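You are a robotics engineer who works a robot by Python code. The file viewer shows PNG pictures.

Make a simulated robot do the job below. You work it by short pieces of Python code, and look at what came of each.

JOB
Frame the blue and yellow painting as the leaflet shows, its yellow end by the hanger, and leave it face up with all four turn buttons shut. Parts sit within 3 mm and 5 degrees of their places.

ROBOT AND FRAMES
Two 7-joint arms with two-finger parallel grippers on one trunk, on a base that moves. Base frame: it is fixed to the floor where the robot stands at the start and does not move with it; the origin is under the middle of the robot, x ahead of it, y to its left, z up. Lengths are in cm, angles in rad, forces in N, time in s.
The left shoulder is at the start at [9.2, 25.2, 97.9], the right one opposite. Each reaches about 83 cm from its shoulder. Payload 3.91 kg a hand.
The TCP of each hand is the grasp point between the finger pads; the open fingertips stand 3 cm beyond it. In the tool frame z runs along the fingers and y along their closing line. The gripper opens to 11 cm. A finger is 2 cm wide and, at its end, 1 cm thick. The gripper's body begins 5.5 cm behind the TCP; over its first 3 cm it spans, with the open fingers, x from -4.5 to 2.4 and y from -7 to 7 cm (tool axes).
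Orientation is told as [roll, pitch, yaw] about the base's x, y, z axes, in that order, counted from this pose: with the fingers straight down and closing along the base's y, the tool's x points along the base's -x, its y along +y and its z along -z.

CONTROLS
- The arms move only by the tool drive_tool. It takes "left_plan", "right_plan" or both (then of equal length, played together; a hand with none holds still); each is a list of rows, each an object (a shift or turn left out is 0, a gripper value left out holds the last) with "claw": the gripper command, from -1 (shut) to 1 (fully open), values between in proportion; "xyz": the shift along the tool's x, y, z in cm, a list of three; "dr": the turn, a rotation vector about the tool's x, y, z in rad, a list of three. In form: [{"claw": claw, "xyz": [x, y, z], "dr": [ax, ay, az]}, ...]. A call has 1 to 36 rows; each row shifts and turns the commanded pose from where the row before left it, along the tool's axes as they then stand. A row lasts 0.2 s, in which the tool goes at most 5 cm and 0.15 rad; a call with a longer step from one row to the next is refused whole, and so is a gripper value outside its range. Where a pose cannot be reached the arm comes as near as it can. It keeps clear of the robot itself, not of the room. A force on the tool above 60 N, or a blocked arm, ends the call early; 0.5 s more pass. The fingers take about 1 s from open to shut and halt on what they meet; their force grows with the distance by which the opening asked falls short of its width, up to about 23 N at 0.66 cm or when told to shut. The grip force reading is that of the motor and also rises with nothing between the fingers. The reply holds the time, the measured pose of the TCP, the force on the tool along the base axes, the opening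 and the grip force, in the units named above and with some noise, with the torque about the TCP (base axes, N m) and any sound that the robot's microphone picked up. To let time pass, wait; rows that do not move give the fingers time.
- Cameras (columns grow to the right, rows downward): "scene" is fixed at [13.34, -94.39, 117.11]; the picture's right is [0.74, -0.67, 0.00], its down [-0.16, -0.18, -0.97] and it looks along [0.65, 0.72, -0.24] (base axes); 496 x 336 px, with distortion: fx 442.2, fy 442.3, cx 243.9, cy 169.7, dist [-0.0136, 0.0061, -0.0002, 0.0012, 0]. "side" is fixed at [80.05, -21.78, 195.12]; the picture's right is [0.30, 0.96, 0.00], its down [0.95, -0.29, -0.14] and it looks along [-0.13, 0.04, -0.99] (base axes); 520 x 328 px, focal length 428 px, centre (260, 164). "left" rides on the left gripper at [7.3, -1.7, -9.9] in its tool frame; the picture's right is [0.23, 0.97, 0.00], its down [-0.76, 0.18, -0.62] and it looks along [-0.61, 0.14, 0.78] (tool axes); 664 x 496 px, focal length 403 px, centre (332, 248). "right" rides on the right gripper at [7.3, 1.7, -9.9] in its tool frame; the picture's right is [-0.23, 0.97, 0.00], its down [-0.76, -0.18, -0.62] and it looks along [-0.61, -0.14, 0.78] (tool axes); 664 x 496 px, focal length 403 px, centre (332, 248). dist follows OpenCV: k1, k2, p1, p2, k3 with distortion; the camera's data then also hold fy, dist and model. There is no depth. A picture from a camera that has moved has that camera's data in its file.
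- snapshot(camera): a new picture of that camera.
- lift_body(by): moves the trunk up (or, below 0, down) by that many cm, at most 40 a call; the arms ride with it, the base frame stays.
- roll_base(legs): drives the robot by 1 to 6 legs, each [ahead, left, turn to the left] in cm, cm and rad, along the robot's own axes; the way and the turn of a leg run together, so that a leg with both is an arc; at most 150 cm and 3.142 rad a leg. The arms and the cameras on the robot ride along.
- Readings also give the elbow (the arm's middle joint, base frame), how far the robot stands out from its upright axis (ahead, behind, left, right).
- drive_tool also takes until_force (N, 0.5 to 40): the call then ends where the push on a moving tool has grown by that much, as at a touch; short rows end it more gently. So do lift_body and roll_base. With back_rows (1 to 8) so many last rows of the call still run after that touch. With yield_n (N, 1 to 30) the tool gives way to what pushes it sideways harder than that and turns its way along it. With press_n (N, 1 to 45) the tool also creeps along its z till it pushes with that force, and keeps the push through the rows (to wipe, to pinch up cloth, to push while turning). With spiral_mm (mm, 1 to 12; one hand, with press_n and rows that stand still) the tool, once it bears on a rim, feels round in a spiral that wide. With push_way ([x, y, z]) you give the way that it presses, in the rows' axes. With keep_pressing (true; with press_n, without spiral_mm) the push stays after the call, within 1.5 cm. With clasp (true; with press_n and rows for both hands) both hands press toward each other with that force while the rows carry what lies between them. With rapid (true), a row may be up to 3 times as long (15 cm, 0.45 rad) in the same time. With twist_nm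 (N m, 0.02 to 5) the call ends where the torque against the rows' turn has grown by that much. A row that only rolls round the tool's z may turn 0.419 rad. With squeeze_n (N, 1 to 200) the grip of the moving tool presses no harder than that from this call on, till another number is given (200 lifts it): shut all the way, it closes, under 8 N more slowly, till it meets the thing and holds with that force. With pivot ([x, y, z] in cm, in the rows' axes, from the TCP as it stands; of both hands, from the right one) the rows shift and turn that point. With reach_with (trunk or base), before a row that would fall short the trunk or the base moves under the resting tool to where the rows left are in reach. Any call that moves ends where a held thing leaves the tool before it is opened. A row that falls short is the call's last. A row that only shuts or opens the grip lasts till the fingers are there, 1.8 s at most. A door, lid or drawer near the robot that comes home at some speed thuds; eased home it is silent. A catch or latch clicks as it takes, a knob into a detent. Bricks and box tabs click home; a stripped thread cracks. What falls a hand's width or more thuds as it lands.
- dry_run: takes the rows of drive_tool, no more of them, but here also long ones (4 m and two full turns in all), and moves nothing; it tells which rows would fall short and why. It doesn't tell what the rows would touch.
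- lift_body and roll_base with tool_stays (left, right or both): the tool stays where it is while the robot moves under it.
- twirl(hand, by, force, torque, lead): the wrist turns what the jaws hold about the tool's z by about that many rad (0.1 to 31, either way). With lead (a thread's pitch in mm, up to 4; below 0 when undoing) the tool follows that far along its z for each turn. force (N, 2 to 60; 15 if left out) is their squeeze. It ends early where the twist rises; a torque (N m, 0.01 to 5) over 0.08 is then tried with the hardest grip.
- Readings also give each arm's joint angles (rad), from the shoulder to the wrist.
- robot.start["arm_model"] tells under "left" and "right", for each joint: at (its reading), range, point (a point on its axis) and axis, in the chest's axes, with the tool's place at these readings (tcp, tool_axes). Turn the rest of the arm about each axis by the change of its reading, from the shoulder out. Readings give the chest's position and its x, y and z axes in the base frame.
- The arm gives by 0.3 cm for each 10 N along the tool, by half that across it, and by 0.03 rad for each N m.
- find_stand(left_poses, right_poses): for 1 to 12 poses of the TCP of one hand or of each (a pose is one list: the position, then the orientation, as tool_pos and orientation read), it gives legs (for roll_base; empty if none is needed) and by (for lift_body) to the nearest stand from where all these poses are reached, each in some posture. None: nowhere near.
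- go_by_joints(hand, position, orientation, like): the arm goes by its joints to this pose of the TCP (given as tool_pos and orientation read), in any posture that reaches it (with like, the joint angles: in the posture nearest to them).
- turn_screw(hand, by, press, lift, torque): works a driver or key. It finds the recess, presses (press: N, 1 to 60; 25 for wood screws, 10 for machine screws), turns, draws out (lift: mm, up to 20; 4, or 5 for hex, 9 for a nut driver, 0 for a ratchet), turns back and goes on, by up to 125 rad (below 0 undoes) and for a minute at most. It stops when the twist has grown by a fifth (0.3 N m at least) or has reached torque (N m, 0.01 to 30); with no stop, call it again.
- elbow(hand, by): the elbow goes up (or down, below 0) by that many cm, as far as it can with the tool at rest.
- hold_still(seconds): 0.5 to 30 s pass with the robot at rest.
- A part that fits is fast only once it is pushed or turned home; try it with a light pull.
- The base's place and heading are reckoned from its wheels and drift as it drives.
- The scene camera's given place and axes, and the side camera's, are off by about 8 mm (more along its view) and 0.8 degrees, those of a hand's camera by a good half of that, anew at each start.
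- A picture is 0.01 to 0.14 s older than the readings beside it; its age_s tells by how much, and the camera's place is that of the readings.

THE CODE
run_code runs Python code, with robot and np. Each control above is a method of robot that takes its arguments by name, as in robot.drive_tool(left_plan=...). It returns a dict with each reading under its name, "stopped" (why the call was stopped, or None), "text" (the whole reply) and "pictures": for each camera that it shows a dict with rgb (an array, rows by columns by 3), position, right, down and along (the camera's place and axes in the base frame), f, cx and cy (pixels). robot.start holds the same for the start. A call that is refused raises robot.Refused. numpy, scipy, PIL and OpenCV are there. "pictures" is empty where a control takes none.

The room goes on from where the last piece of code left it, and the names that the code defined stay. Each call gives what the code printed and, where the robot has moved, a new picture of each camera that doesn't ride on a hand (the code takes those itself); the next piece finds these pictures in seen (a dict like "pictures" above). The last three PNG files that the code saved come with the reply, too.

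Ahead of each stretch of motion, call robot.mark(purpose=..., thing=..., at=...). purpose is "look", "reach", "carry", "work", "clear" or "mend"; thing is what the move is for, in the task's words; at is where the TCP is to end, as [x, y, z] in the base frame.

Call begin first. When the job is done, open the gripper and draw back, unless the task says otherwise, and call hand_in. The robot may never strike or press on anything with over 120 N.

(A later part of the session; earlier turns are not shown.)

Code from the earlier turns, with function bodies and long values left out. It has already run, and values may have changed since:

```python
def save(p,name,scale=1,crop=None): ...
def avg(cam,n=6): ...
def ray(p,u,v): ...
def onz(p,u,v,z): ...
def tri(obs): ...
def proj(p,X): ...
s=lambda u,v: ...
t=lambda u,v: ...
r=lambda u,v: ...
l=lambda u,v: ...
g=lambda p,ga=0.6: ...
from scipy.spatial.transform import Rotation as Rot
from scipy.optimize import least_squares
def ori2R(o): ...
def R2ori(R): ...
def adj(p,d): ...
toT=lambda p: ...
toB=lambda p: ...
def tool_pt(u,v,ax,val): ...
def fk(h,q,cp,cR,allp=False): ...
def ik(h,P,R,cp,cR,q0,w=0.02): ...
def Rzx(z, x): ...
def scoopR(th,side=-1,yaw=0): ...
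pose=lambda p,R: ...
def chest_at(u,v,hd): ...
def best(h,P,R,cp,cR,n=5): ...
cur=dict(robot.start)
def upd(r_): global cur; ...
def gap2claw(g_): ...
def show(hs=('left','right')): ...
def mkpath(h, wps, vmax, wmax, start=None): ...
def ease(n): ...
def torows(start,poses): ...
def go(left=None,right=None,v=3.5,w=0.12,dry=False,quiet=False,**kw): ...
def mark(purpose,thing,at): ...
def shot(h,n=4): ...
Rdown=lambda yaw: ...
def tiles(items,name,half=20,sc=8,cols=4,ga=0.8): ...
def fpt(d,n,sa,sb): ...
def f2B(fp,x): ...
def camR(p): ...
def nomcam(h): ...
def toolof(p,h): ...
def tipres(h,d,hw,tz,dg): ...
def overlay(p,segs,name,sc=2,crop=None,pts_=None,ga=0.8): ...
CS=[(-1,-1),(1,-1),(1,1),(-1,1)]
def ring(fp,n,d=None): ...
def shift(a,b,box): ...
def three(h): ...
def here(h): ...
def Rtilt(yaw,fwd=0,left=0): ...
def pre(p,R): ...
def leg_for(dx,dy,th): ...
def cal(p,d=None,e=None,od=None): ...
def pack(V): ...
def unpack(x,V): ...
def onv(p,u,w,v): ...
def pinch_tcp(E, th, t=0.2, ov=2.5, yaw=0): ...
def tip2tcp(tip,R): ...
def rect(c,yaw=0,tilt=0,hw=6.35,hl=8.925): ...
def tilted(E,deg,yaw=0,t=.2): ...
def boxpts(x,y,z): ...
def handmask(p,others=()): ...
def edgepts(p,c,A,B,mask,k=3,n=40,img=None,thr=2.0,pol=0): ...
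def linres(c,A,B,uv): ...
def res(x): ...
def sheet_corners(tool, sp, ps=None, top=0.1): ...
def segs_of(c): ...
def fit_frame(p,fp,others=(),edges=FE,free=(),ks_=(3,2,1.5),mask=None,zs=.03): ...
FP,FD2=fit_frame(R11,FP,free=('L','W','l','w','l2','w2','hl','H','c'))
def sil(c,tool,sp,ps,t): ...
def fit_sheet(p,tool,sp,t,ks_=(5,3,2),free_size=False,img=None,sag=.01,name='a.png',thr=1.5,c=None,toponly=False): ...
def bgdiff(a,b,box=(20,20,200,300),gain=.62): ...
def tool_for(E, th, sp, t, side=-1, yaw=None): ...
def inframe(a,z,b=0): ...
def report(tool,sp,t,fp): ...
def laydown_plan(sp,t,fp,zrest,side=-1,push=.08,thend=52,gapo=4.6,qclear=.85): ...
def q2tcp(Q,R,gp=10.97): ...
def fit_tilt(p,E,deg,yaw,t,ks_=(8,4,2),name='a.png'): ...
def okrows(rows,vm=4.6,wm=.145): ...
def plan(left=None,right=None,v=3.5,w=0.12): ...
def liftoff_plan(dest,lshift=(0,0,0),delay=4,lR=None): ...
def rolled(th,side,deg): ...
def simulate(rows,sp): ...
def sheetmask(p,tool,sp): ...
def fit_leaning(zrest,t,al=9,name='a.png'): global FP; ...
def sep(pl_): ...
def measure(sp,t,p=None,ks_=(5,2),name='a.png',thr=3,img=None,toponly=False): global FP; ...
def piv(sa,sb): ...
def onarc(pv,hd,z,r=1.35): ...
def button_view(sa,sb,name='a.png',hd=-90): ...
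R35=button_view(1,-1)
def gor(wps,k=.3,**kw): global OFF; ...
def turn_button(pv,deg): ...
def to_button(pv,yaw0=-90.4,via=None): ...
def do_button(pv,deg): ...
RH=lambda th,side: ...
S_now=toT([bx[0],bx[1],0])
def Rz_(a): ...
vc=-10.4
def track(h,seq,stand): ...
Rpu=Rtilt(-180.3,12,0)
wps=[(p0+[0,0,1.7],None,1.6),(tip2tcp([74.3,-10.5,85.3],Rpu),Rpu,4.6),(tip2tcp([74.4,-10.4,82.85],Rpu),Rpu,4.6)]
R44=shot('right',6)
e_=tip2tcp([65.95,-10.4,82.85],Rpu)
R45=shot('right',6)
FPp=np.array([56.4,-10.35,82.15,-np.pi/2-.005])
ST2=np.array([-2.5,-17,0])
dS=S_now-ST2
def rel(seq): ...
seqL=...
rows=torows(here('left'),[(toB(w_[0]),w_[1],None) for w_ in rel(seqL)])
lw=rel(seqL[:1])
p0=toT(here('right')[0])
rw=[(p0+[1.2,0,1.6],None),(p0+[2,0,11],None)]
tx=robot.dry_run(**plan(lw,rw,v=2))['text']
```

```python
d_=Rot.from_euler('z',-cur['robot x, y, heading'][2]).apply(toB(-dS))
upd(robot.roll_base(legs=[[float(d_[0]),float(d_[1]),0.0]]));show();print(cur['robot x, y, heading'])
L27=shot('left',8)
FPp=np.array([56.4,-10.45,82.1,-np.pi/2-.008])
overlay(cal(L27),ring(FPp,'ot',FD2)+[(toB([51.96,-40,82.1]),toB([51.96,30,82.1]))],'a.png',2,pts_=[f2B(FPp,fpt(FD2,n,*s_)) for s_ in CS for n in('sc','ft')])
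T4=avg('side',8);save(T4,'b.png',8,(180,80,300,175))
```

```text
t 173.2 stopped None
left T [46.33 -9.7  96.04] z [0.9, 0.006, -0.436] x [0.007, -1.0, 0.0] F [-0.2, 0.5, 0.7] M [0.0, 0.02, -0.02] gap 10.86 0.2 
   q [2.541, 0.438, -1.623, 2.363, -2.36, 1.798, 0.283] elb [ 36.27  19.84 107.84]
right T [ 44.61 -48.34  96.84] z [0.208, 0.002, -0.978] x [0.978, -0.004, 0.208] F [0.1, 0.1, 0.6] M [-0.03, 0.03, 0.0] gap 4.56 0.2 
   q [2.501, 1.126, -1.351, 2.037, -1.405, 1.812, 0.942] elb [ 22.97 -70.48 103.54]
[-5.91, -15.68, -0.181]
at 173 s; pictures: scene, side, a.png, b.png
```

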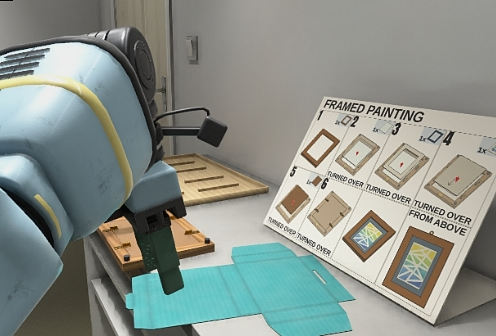

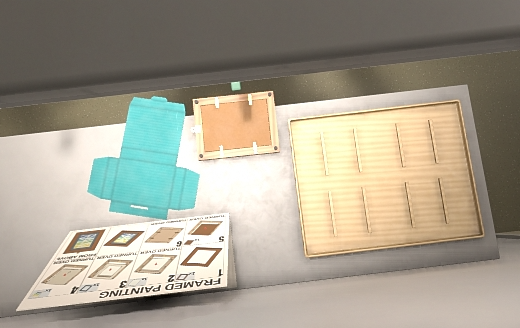

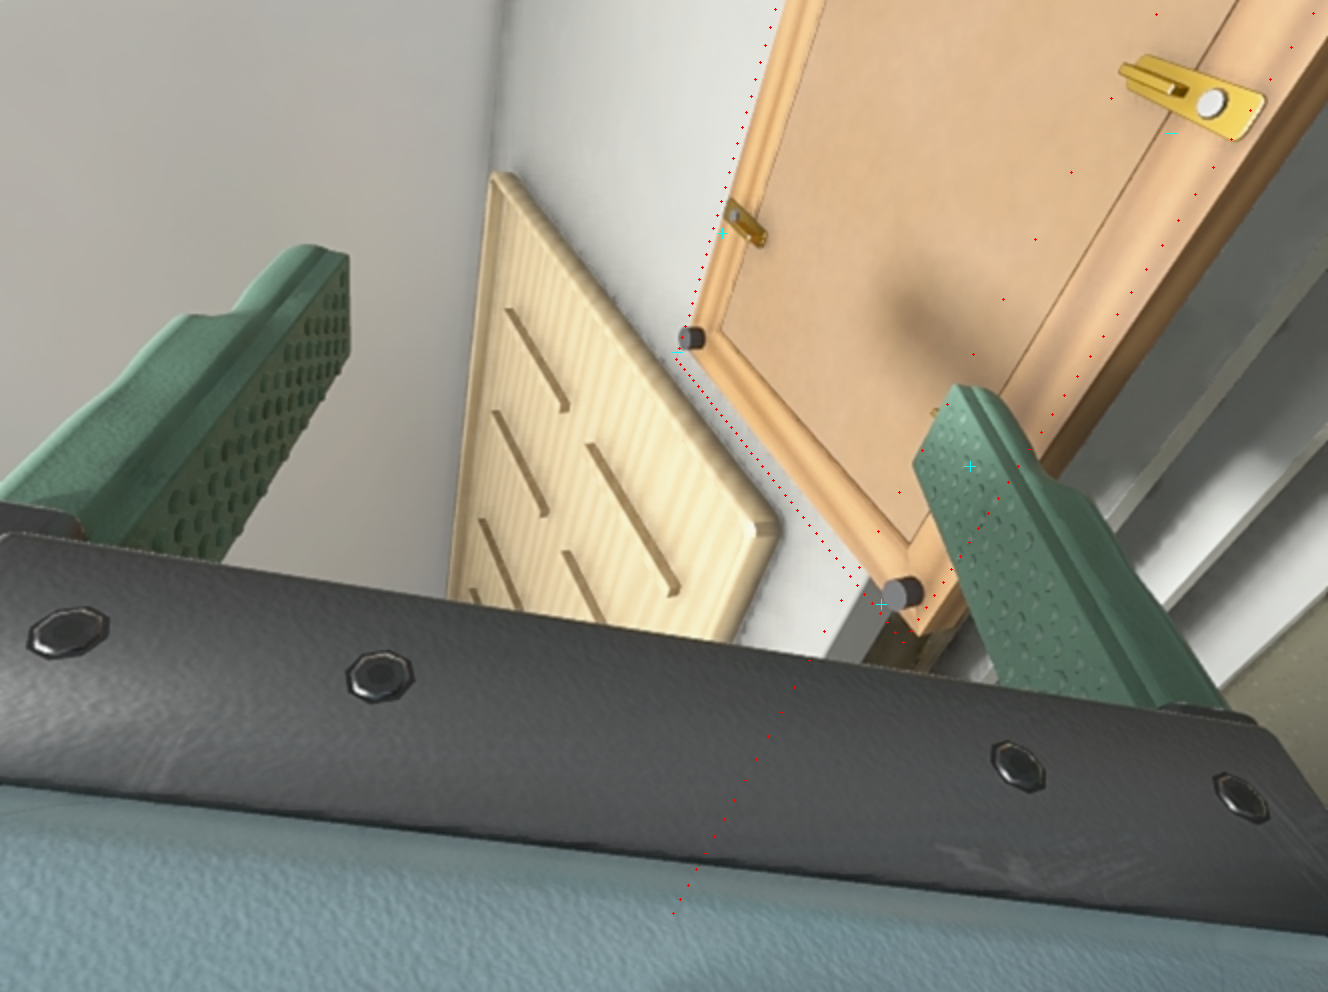

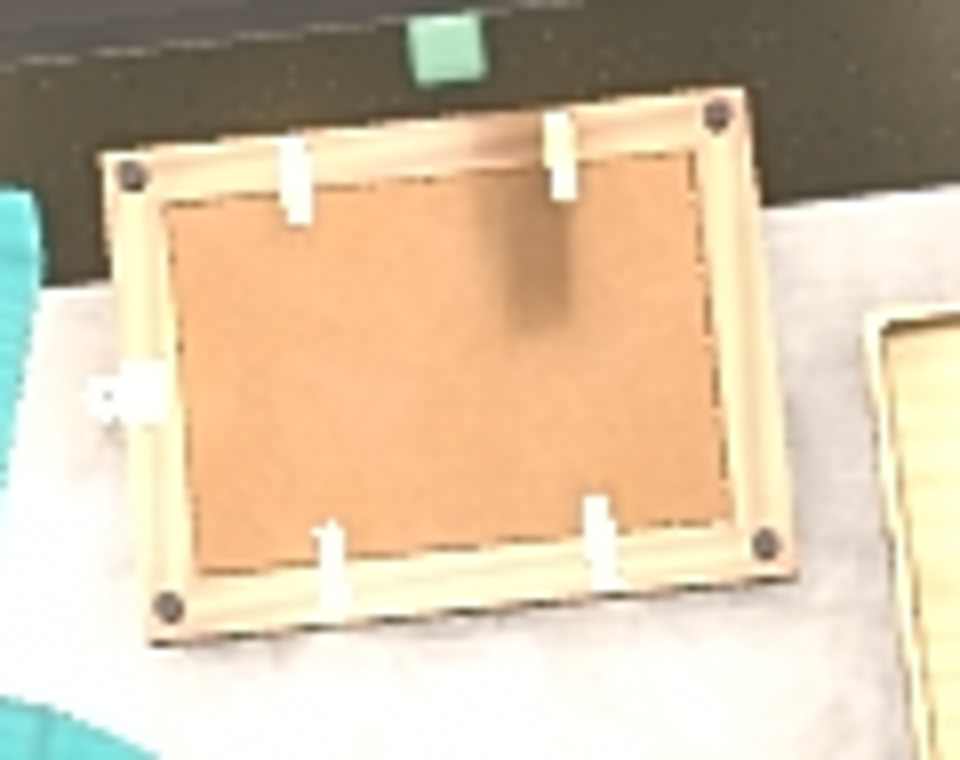

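```python
O=[('ft',-1,-1,448,298),('ft',-1,1,343,169),('sc',1,-1,605,51.5),('sc',-1,1,367.5,107.5),('ot',-1,-1,459.5,318.5)]
c=cal(L27)
s_=least_squares(lambda x:np.r_[(proj(c,f2B(x,[fpt(FD2,*o[:3]) for o in O]))-[o[3:] for o in O]).ravel(),(x[2]-82.1)/.15],FPp);print(s_.x,s_.fun)
FQ,_=fit_frame(L27,s_.x,edges=[('ot',0),('ot',2),('ot',3),('ob',0)],zs=1.0)
print('table edge',toT(onz(c,866/2,582/2,FQ[2])),toT(onz(c,826/2,660/2,FQ[2])))
print('tray',toT(onz(c,610/2,300/2,FQ[2])),toT(onz(c,760/2,497/2,FQ[2])),toT(onz(c,760/2,590/2,FQ[2])))
overlay(c,ring(FQ,'ot',FD2),'a.png',1.5,pts_=[f2B(FQ,fpt(FD2,n,*s_)) for s_ in CS for n in('sc','ft')])
```

```text
[ 56.   -11.25  82.12  -1.59] [ 0.26 -0.31 -0.26  0.54  0.59  0.35 -1.    0.29 -0.12 -0.88  0.16]
frame [55.964, -11.2303, 82.1034, -1.5879] [('ot', 0, 20, -0.21), ('ot', 2, 25, 0.03), ('ot', 3, 39, -0.03), ('ob', 0, 17, 0.36)] {}
table edge [51.41  1.5  82.1 ] [51.29  5.81 82.1 ]
tray [74.86  2.87 82.1 ] [58.08  3.11 82.1 ] [55.94  6.66 82.1 ]
at 173 s; pictures: a.png
```

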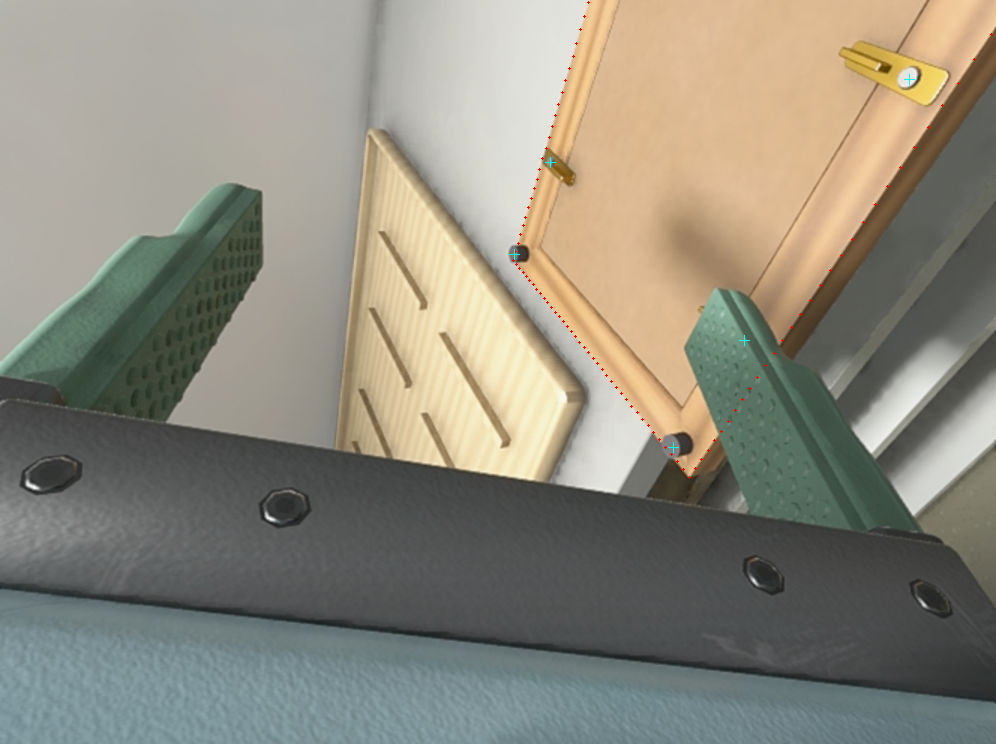

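```python
yq=FQ[3]+np.pi/2;Yq=Rot.from_euler('z',yq).as_matrix()
Rg=Yq@RH(22,-1);Nq=toT(f2B(FQ,[0,-FD2['W'],0]));print(Nq)
G=q2tcp(Nq+Yq@[3.1,0,-1.7],Rg,10.86)
lw=[(q2tcp(Nq+Yq@[-1.2,0,2.0],Rg,10.86),Rg),(q2tcp(Nq+Yq@[-1.0,0,-.6],Rg,10.86),Rg),(q2tcp(Nq+Yq@[.6,0,-1.4],Rg,10.86),Rg)]
tx=robot.dry_run(**plan(lw+[(G,Rg)],v=1.3))['text'];print(tx,G)
if tx.startswith('every'):
    mark('reach','frame',G)
    go(lw,v=1.3)
    L28=shot('left',6)
    overlay(cal(L28),ring(FQ,'ot',FD2)+ring(FQ,'ob',FD2)[:1]+[(toB([51.45,-40,82.1]),toB([51.45,30,82.1]))],'a.png',1.8)
```

```text
[ 47.58 -11.09  82.1 ]
every row is in reach [ 49.93 -11.13  86.56]
t 175.5 stopped None
left T [ 47.46 -11.07  86.83] z [0.926, -0.015, -0.377] x [-0.015, -1.0, 0.003] F [0.5, -0.2, -0.9] M [0.02, -0.01, 0.02] gap 10.86 0.1 
   q [2.548, 0.3, -2.011, 2.339, -2.616, 1.709, 0.574] elb [ 37.7   16.02 107.65]
["left joints allow a turn about the tool's z of: [4.014, -2.793]"]
at 176 s; pictures: scene, side, a.png
```

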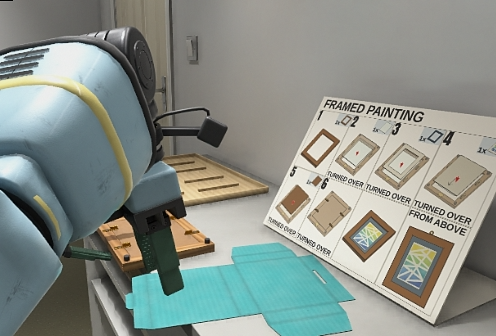

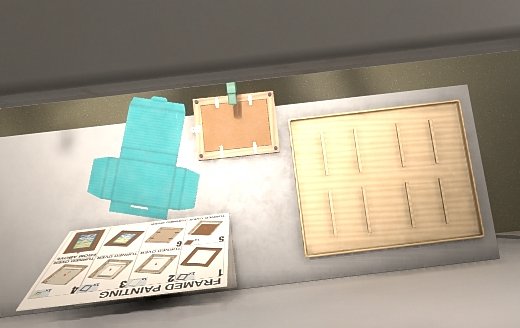

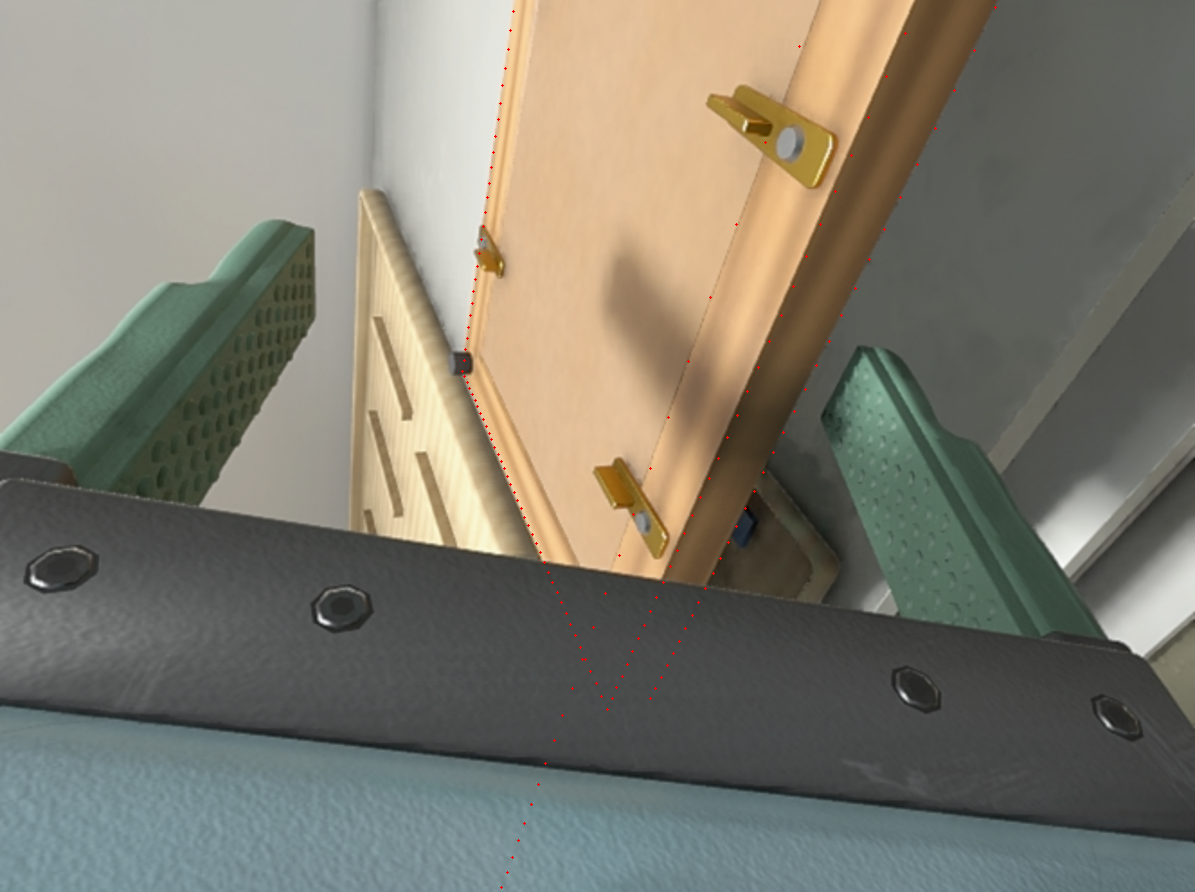

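```python
r_=go([(G,Rg)],v=.6,until_force=4)
if r_['stopped'] is None:
    Eq=toT(f2B(FQ,[0,FD2['W'],0]));dd=3.5;out=[]
    for s_ in ease(12):
        gp=10.86+(1.4-10.86)*s_;al=np.radians(-1.5+23.5*s_)
        N=Eq+Yq@[-2*FD2['W']*np.cos(al),0,2*FD2['W']*np.sin(al)]
        out.append((toB(N)-Rg@[0,gp/2,3-dd],Rg,gp))
    rows=torows(here('left'),out)+[{'claw':-1}]
    print(toT(out[0][0]),toT(out[-1][0]))
    upd(robot.drive_tool(left_plan=rows,squeeze_n=200));show(['left'])
    L29=shot('left',6);save(L29,'a.png',1.5)
```

```text
t 177.4 stopped None
left T [ 49.97 -11.14  86.75] z [0.928, -0.012, -0.372] x [-0.015, -1.0, -0.005] F [-0.5, 0.0, -0.3] M [-0.02, 0.03, -0.02] gap 10.86 0.0 
   q [2.543, 0.314, -2.023, 2.265, -2.641, 1.639, 0.529] elb [ 37.61  16.22 107.5 ]
["left joints allow a turn about the tool's z of: [3.84, -2.793]"]
[ 50.02 -11.13  86.59] [ 49.53 -11.12  88.85]
t 180.7 stopped None
left T [ 49.4  -11.2   88.79] z [0.93, -0.023, -0.368] x [-0.023, -1.0, 0.003] F [-0.1, -0.8, -0.2] M [-0.03, -0.07, 0.04] gap 1.58 22.7 
   q [2.594, 0.326, -1.995, 2.292, -2.592, 1.632, 0.524] elb [ 36.81  16.61 108.96]
at 181 s; pictures: scene, side, a.png
```

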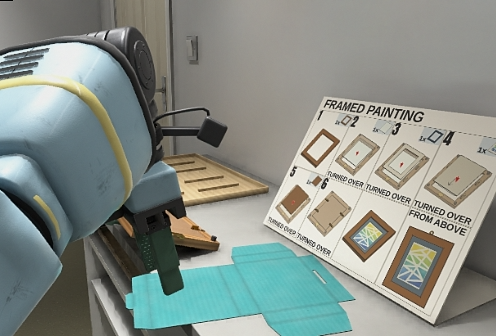

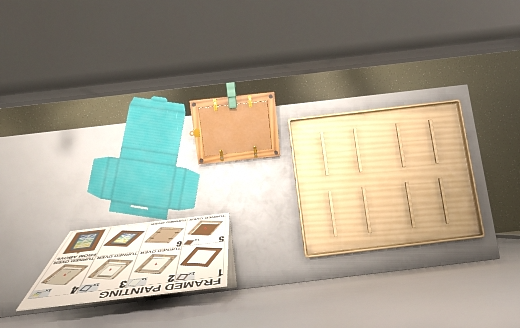

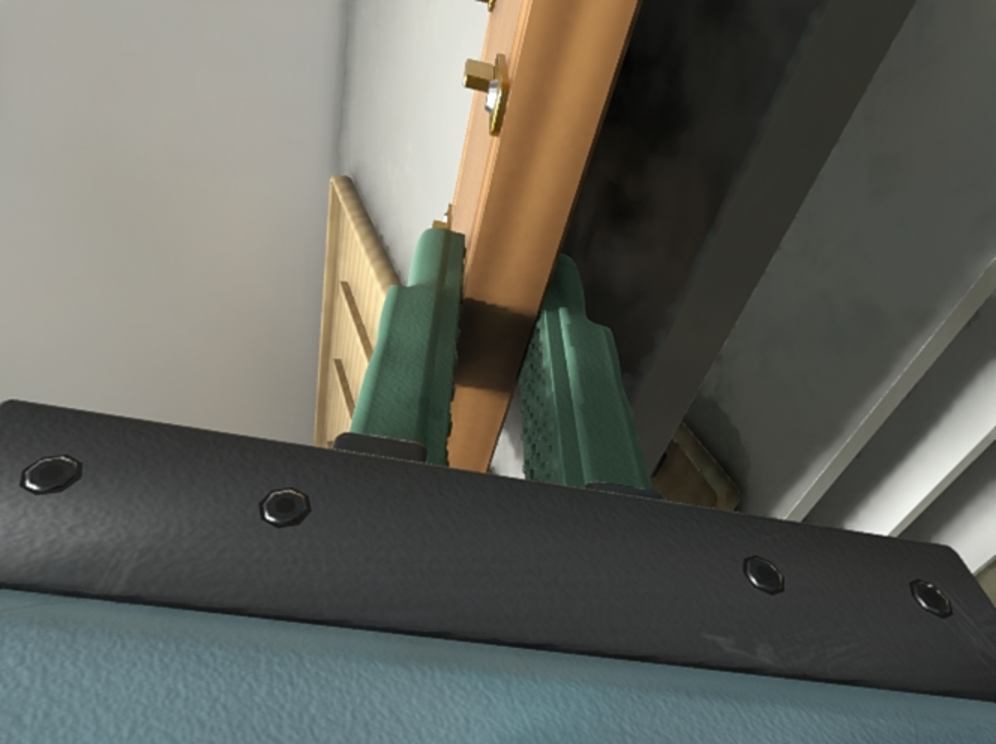

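```python
P0,Rh=here('left');FARZ=16.26
E0=toT(P0+Rh@[0,.8,FARZ]);print(E0)
def by_edge(E,R,y=.8): return (np.array(E)-toT(R@[0,y,FARZ]),R)
mark('carry','frame',[65,-4,88])
lw=[by_edge(E0+[0,0,.6],Yq@RH(28,-1)),by_edge(E0+[-1,0,2.2],Yq@RH(44,-1))]
go(lw,v=1.2,w=.06)
L30=shot('left',6);save(L30,'a.png',1.5);print(shift(L29,L30,(295,25,345,100)))
```

```text
[ 64.22 -11.56  82.07]
t 183.0 stopped None
left T [ 52.26 -11.34  96.05] z [0.716, -0.009, -0.698] x [-0.014, -1.0, -0.001] F [0.1, -0.1, -2.4] M [0.02, 0.21, -0.01] gap 1.58 22.9 
   q [2.66, 0.421, -1.689, 2.012, -1.974, 1.468, 0.047] elb [ 35.08  19.87 111.29]
["left joints allow a turn about the tool's z of: [3.142, -3.316]"]
[ 0.06 -0.37]
at 183 s; pictures: scene, side, a.png
```

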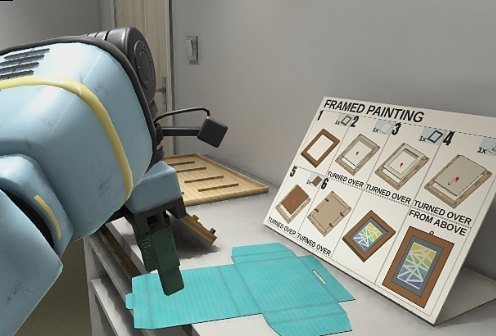

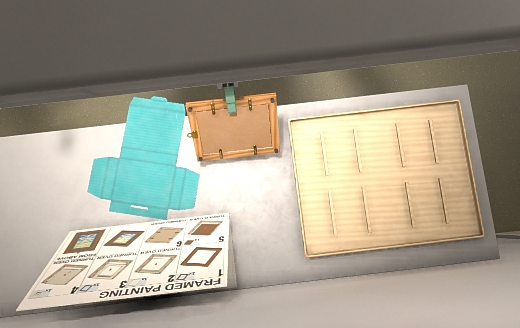

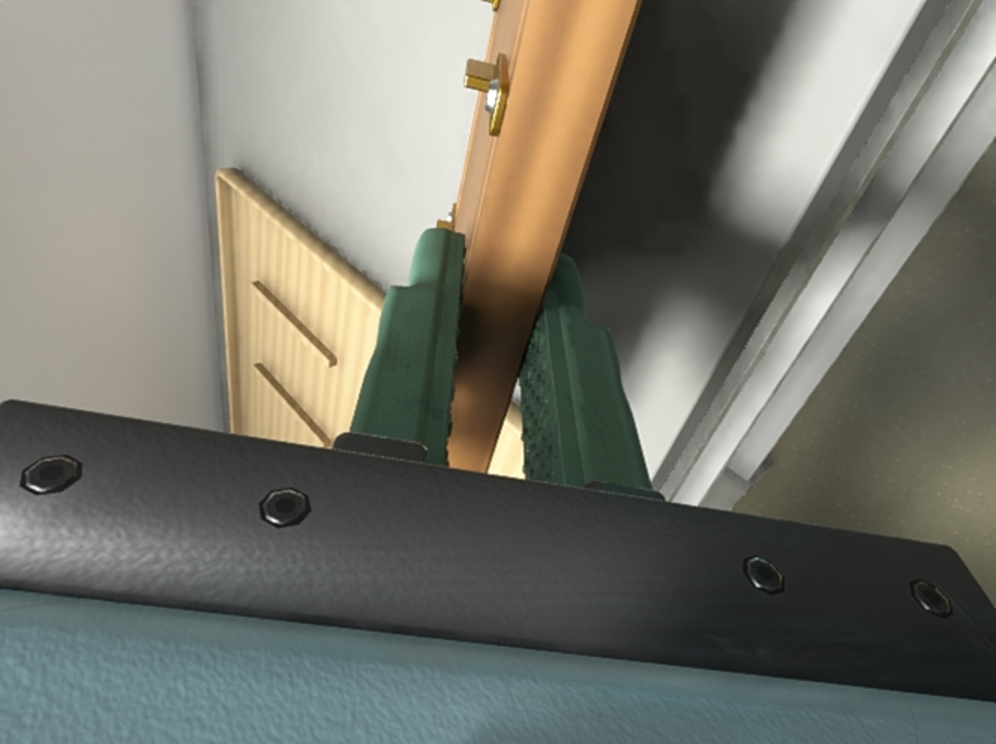

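```python
ZT=82.05;yf=-0.012
FOOT=np.array([0,-1.52,15.76])
def by_foot(F,R): return (np.array(F)-toT(R@FOOT),R)
Rm=Rzx([.2,-.2,-1],[1,-1,0])
lw=[([53.3,-10.5,101.8],Yq@RH(66,-1)),([56.5,-9,104.6],Rm),([61.5,-8,102.3],scoopR(66,1,yf)),by_foot([64.6,-17.8,85.5],scoopR(46,1,yf)),by_foot([65,-18.7,ZT+1.3],scoopR(34,1,yf))]
pl_=plan(lw,v=1.6,w=.085);print(len(pl_['left_plan']),robot.dry_run(**pl_)['text'])
P,R=here('left');B=boxpts((-11,11),(-1.55,.8),(-.5,16.3))
for i,r_ in enumerate(pl_['left_plan']):
    P=P+R@r_['xyz'];R=R@Rot.from_rotvec(r_['dr']).as_matrix();C=toT(B@R.T+P)
    if i%2==0: print(i,toT(P),'low',C[np.argmin(C[:,2])],'umax',C[:,0].max().round(1),'gx',R[2,0].round(2))
```

```text
35 every row is in reach
0 [ 52.33 -11.28  96.57] low [ 62.95 -22.41  84.3 ] umax 64.9 gx -0.0
2 [ 52.69 -10.95  99.13] low [ 61.5  -22.08  85.5 ] umax 63.7 gx -0.0
4 [ 53.15 -10.59 101.44] low [ 59.59 -21.7   86.52] umax 62.1 gx -0.0
6 [ 53.67 -10.27 102.44] low [58.12  0.27 86.43] umax 62.1 gx 0.05
8 [ 54.19  -9.95 103.22] low [56.37 -0.24 86.24] umax 63.3 gx 0.12
10 [ 54.75  -9.64 103.85] low [54.75 -1.14 86.1 ] umax 64.7 gx 0.18
12 [ 55.36  -9.36 104.3 ] low [53.32 -2.4  86.  ] umax 66.0 gx 0.23
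14 [ 56.02  -9.12 104.55] low [52.17 -4.   85.94] umax 67.3 gx 0.26
16 [ 56.77  -8.94 104.59] low [52.75 -4.02 85.91] umax 68.6 gx 0.27
18 [ 57.58  -8.77 104.43] low [51.52 -5.54 85.94] umax 69.5 gx 0.23
20 [ 58.46  -8.59 104.09] low [50.62 -7.28 86.04] umax 70.3 gx 0.19
22 [ 59.43  -8.39 103.59] low [50.13 -9.21 86.22] umax 71.1 gx 0.13
24 [ 60.49  -8.19 102.96] low [ 50.08 -11.25  86.48] umax 71.8 gx 0.07
26 [ 61.66  -7.98 102.18] low [ 50.59 -13.38  86.77] umax 72.7 gx -0.0
28 [ 63.38  -7.95 100.37] low [ 52.28 -15.81  86.08] umax 74.4 gx -0.0
30 [64.73 -7.94 97.85] low [ 75.61 -18.31  85.07] umax 75.7 gx -0.0
32 [65.16 -7.15 95.03] low [ 54.02 -18.91  83.78] umax 76.2 gx -0.0
34 [65.15 -6.49 93.42] low [ 54.   -19.    83.02] umax 76.2 gx -0.0
at 183 s; pictures: scene, side
```

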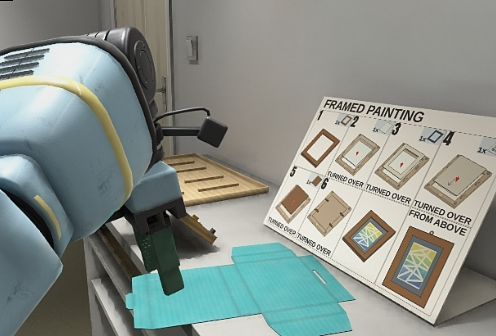

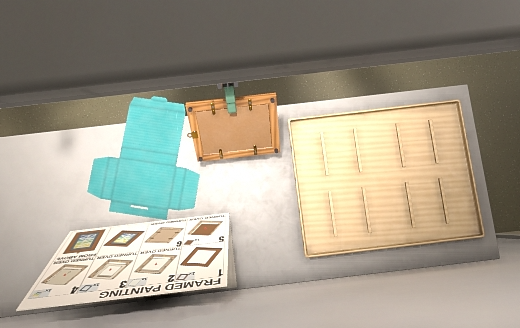

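```python
go(lw,v=1.6,w=.085)
L31=shot('left',6);save(L31,'a.png',1.5);print(shift(L29,L31,(295,25,345,100)))
T5=avg('side',6);save(T5,'b.png',7,(170,100,310,230))
```

```text
t 190.4 stopped None
left T [65.06 -6.58 93.43] z [-0.015, -0.827, -0.562] x [1.0, -0.015, -0.006] F [0.1, 0.5, -3.2] M [0.22, -0.05, -0.02] gap 1.58 22.9 
   q [2.157, 0.457, -1.222, 0.986, -0.937, 1.335, 0.482] elb [37.32 20.79 97.25]
["left joints allow a turn about the tool's z of: [3.491, -2.967]"]
Traceback (most recent call last):
  File "code84", line 3, in <module>
    L31=shot('left',6);save(L31,'a.png',1.5);print(shift(L29,L31,(295,25,345,100)))
                                                   ~~~~~^^^^^^^^^^^^^^^^^^^^^^^^^^
  File "code17", line 6, in shift
    w=np.eye(2,3,dtype=np.float32);return cv2.findTransformECC(A.astype(np.float32),B.astype(np.float32),w,cv2.MOTION_TRANSLATION)[1][:,2]
                                          ~~~~~~~~~~~~~~~~~~~~^^^^^^^^^^^^^^^^^^^^^^^^^^^^^^^^^^^^^^^^^^^^^^^^^^^^^^^^^^^^^^^^^^^^
cv2.error: OpenCV(4.12.0) /io/opencv/modules/video/src/ecc.cpp:589: error: (-7:Iterations do not converge) The algorithm stopped before its convergence. The correlation is going to be minimized. Images may be uncorrelated or non-overlapped in function 'findTransformECC'
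at 190 s; pictures: scene, side, a.png
```

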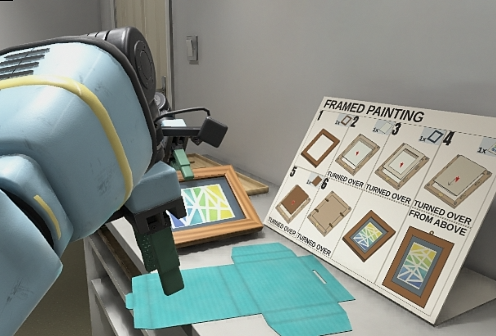

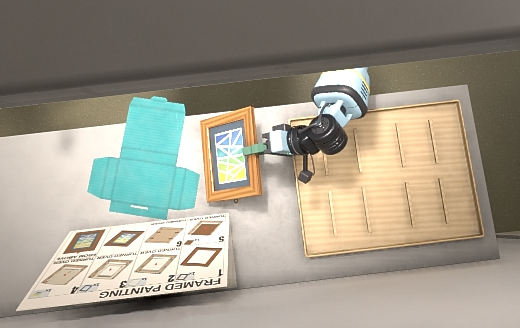

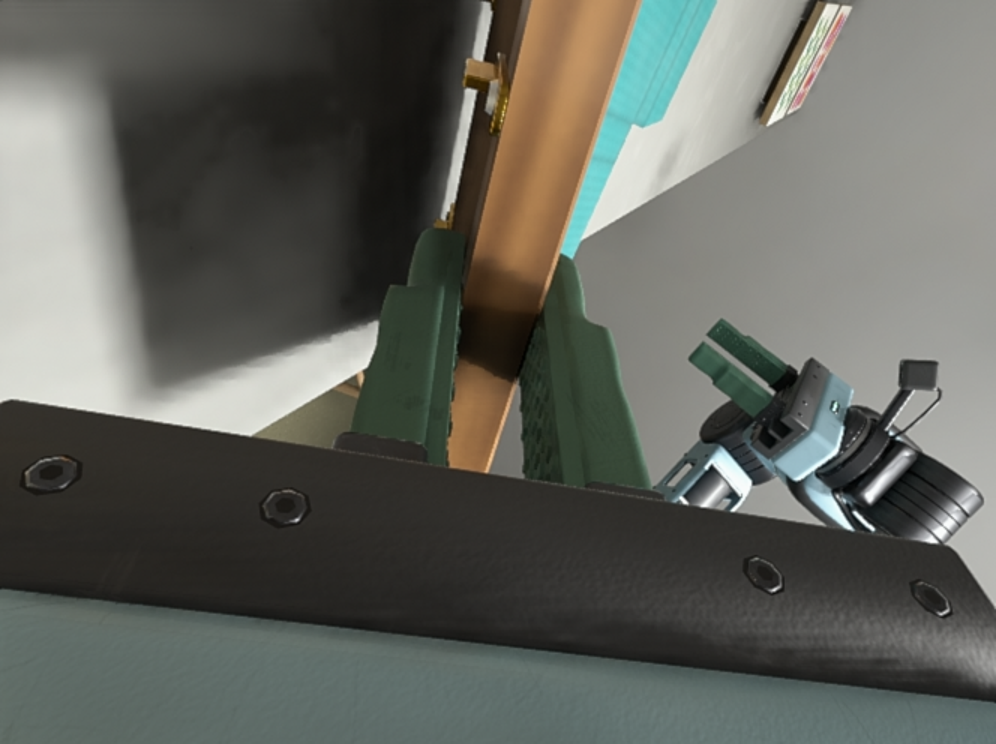

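```python
ZT=82.0;Fp=np.array([65,-18.9,ZT]);Yf=Rot.from_euler('z',yf).as_matrix()
r_=go([by_foot(Fp+[0,0,.05],scoopR(29,1,yf))],v=.5,w=.03,until_force=6)
def psf(al,th,gp):
    a=np.radians(al);N=Fp+Yf@[0,16.26*np.cos(a)-.72*np.sin(a),16.26*np.sin(a)+.72*np.cos(a)];R=scoopR(th,1,yf)
    return toB(N)-R@[0,-gp/2,-.5],R
P,R=here('left');Fp[:2]=toT(P+R@FOOT)[:2];print(toT(P+R@FOOT))
L32=shot('left',4);save(L32,'a.png',1.2)
```

```text
t 192.3 stopped None
left T [65.19 -5.67 91.1 ] z [-0.01, -0.883, -0.47] x [1.0, -0.013, 0.004] F [0.2, 1.3, 1.8] M [-0.22, 0.07, -0.01] gap 1.58 22.9 
   q [2.063, 0.489, -1.169, 1.0, -0.887, 1.292, 0.396] elb [36.91 21.44 94.59]
["left joints allow a turn about the tool's z of: [3.491, -3.142]"]
[ 65.05 -18.87  82.35]
at 192 s; pictures: scene, side, a.png
```

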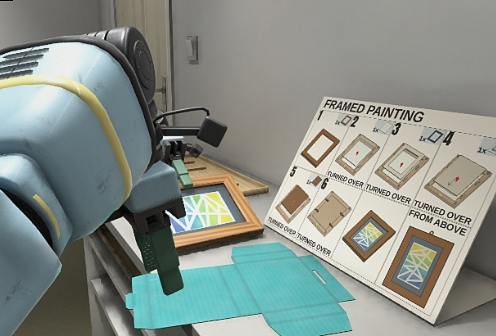

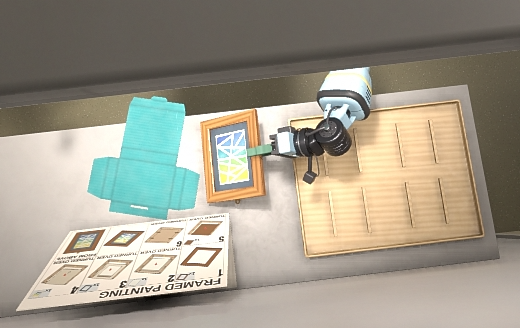

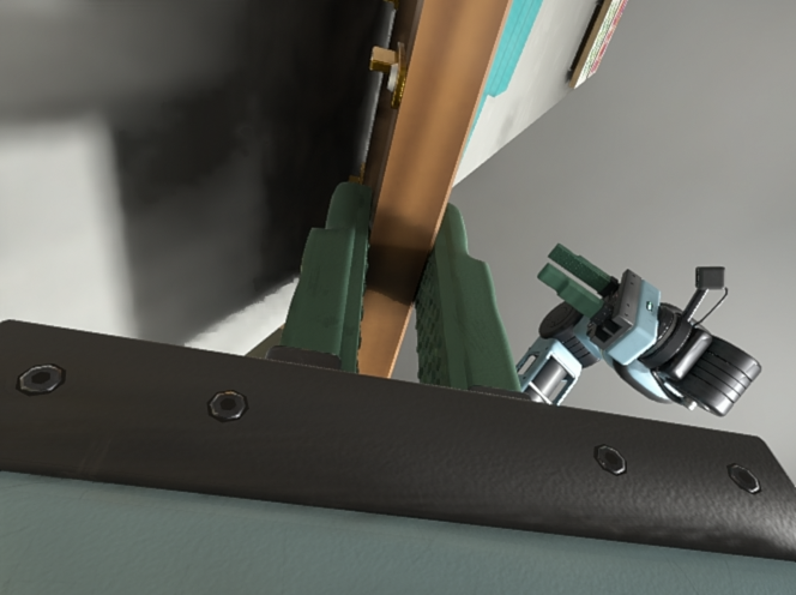

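```python
Fp[2]=82.3;th0=28.0;out=[]
for gp in(2.4,3.6,4.9,6.1,7.0,7.0):
    al=th0-np.degrees(np.arcsin((gp-1.6)/2/16.26));out.append((*psf(al,th0,gp),gp))
ae=10.1
for s_ in ease(10): out.append((*psf(al+(ae-al)*s_,th0+(50-th0)*s_,7),7))
print(toT(out[0][0]),toT(out[-1][0]),'tip',toT(out[-1][0]+out[-1][1]@[0,-3.5,3]))
rows=torows(here('left'),out);tx=robot.dry_run(left_plan=rows)['text'];print(tx)
if tx.startswith('every'):
    mark('carry','frame',toT(out[-1][0]))
    upd(robot.drive_tool(left_plan=rows));show(['left'])
    P,R=here('left');print('tip',toT(P+R@[0,-3.5,3]))
    L33=shot('left',4);save(L33,'a.png',1.5)
```

```text
[65.2  -5.65 91.05] [65.2  -5.99 87.73] tip [65.21 -5.24 83.18]
every row is in reach
t 196.6 stopped None
left T [65.22 -5.94 87.44] z [-0.009, -0.631, -0.776] x [1.0, -0.012, -0.002] F [-0.4, 0.2, -1.8] M [-0.05, 0.03, 0.02] gap 7.03 0.7 
   q [2.187, 0.421, -1.363, 0.988, -1.114, 1.367, 0.525] elb [37.91 19.44 98.17]
tip [65.22 -5.12 82.9 ]
at 197 s; pictures: scene, side, a.png
```

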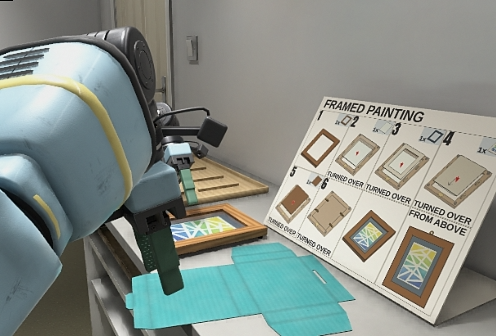

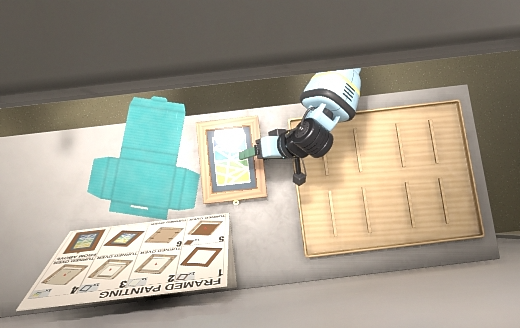

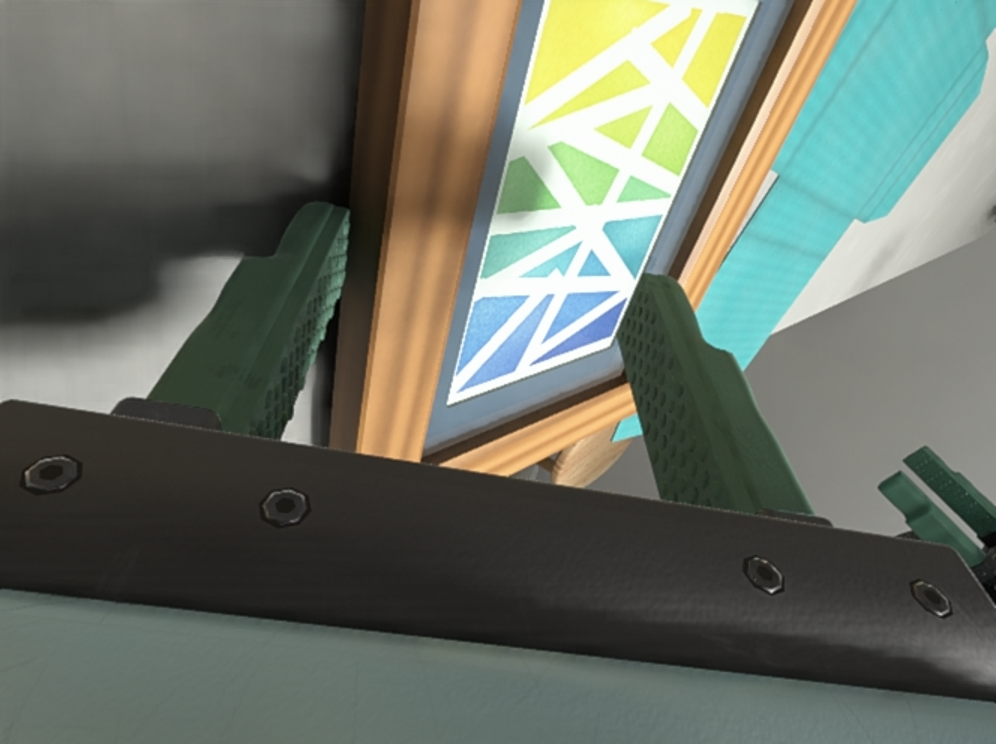

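```python
p0=toT(here('left')[0]);e_=p0+[0.04,3.6,.05]
mark('clear','frame',e_)
go(left=[(e_,None)],v=.33)
L34=shot('left',6);save(L34,'a.png',1.5)
```

```text
t 199.8 stopped None
left T [65.26 -2.49 87.67] z [-0.009, -0.632, -0.775] x [1.0, -0.012, -0.002] F [-0.4, 0.4, 0.9] M [0.04, -0.01, -0.02] gap 6.99 0.0 
   q [2.183, 0.48, -1.349, 0.991, -1.103, 1.405, 0.483] elb [37.21 21.16 97.89]
["left joints allow a turn about the tool's z of: [3.491, -2.618]"]
at 200 s; pictures: scene, side, a.png
```

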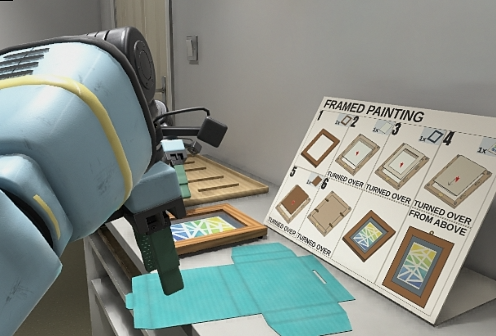

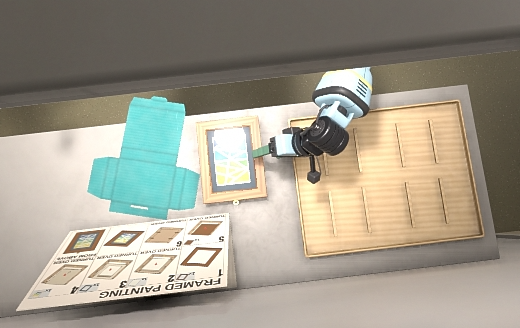

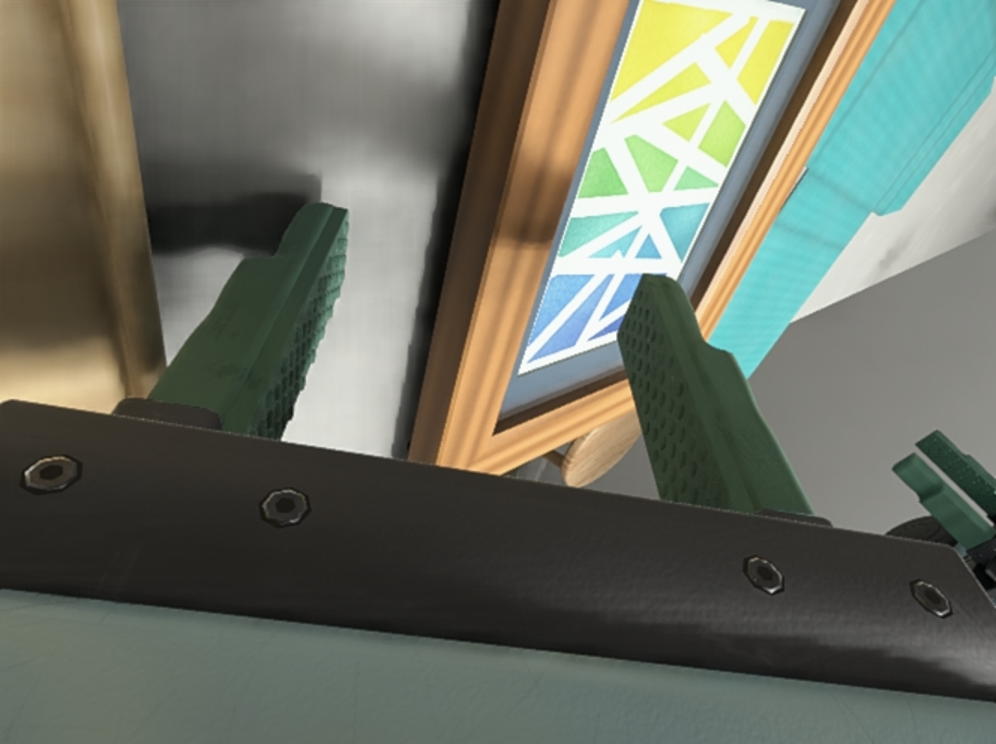

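```python
p0=toT(here('left')[0]);e_=np.array([61,9,103.])
mark('clear','frame',e_)
pl_=plan(left=[(p0+[0,1.2,3],None,7),(e_,None,11)],v=2.2)
pl_['right_plan']=[{'claw':1.0} for _ in pl_['left_plan']]
print(robot.dry_run(**pl_)['text'])
upd(robot.drive_tool(**pl_));show()
L35=shot('left',8);T6=avg('side',10);S6=avg('scene',10)
save(L35,'a.png',2);save(T6,'b.png',8,(165,100,305,225));save(S6,'c.png',7,(150,180,300,280))
```

```text
every row is in reach
t 203.2 stopped None
left T [ 61.11   9.14 102.9 ] z [-0.001, -0.633, -0.774] x [1.0, -0.005, 0.004] F [0.0, -0.2, -0.2] M [0.02, -0.03, 0.07] gap 10.82 0.2 
   q [2.414, 0.66, -1.262, 0.967, -1.028, 1.735, 0.504] elb [ 33.54  26.73 104.54]
right T [ 44.67 -48.31  96.86] z [0.209, 0.003, -0.978] x [0.978, -0.004, 0.209] F [0.8, 0.1, 0.3] M [0.04, 0.02, -0.02] gap 11.01 0.0 
   q [2.499, 1.122, -1.351, 2.035, -1.407, 1.81, 0.944] elb [ 22.89 -70.79 103.47]
at 203 s; pictures: scene, side, a.png, b.png, c.png
```

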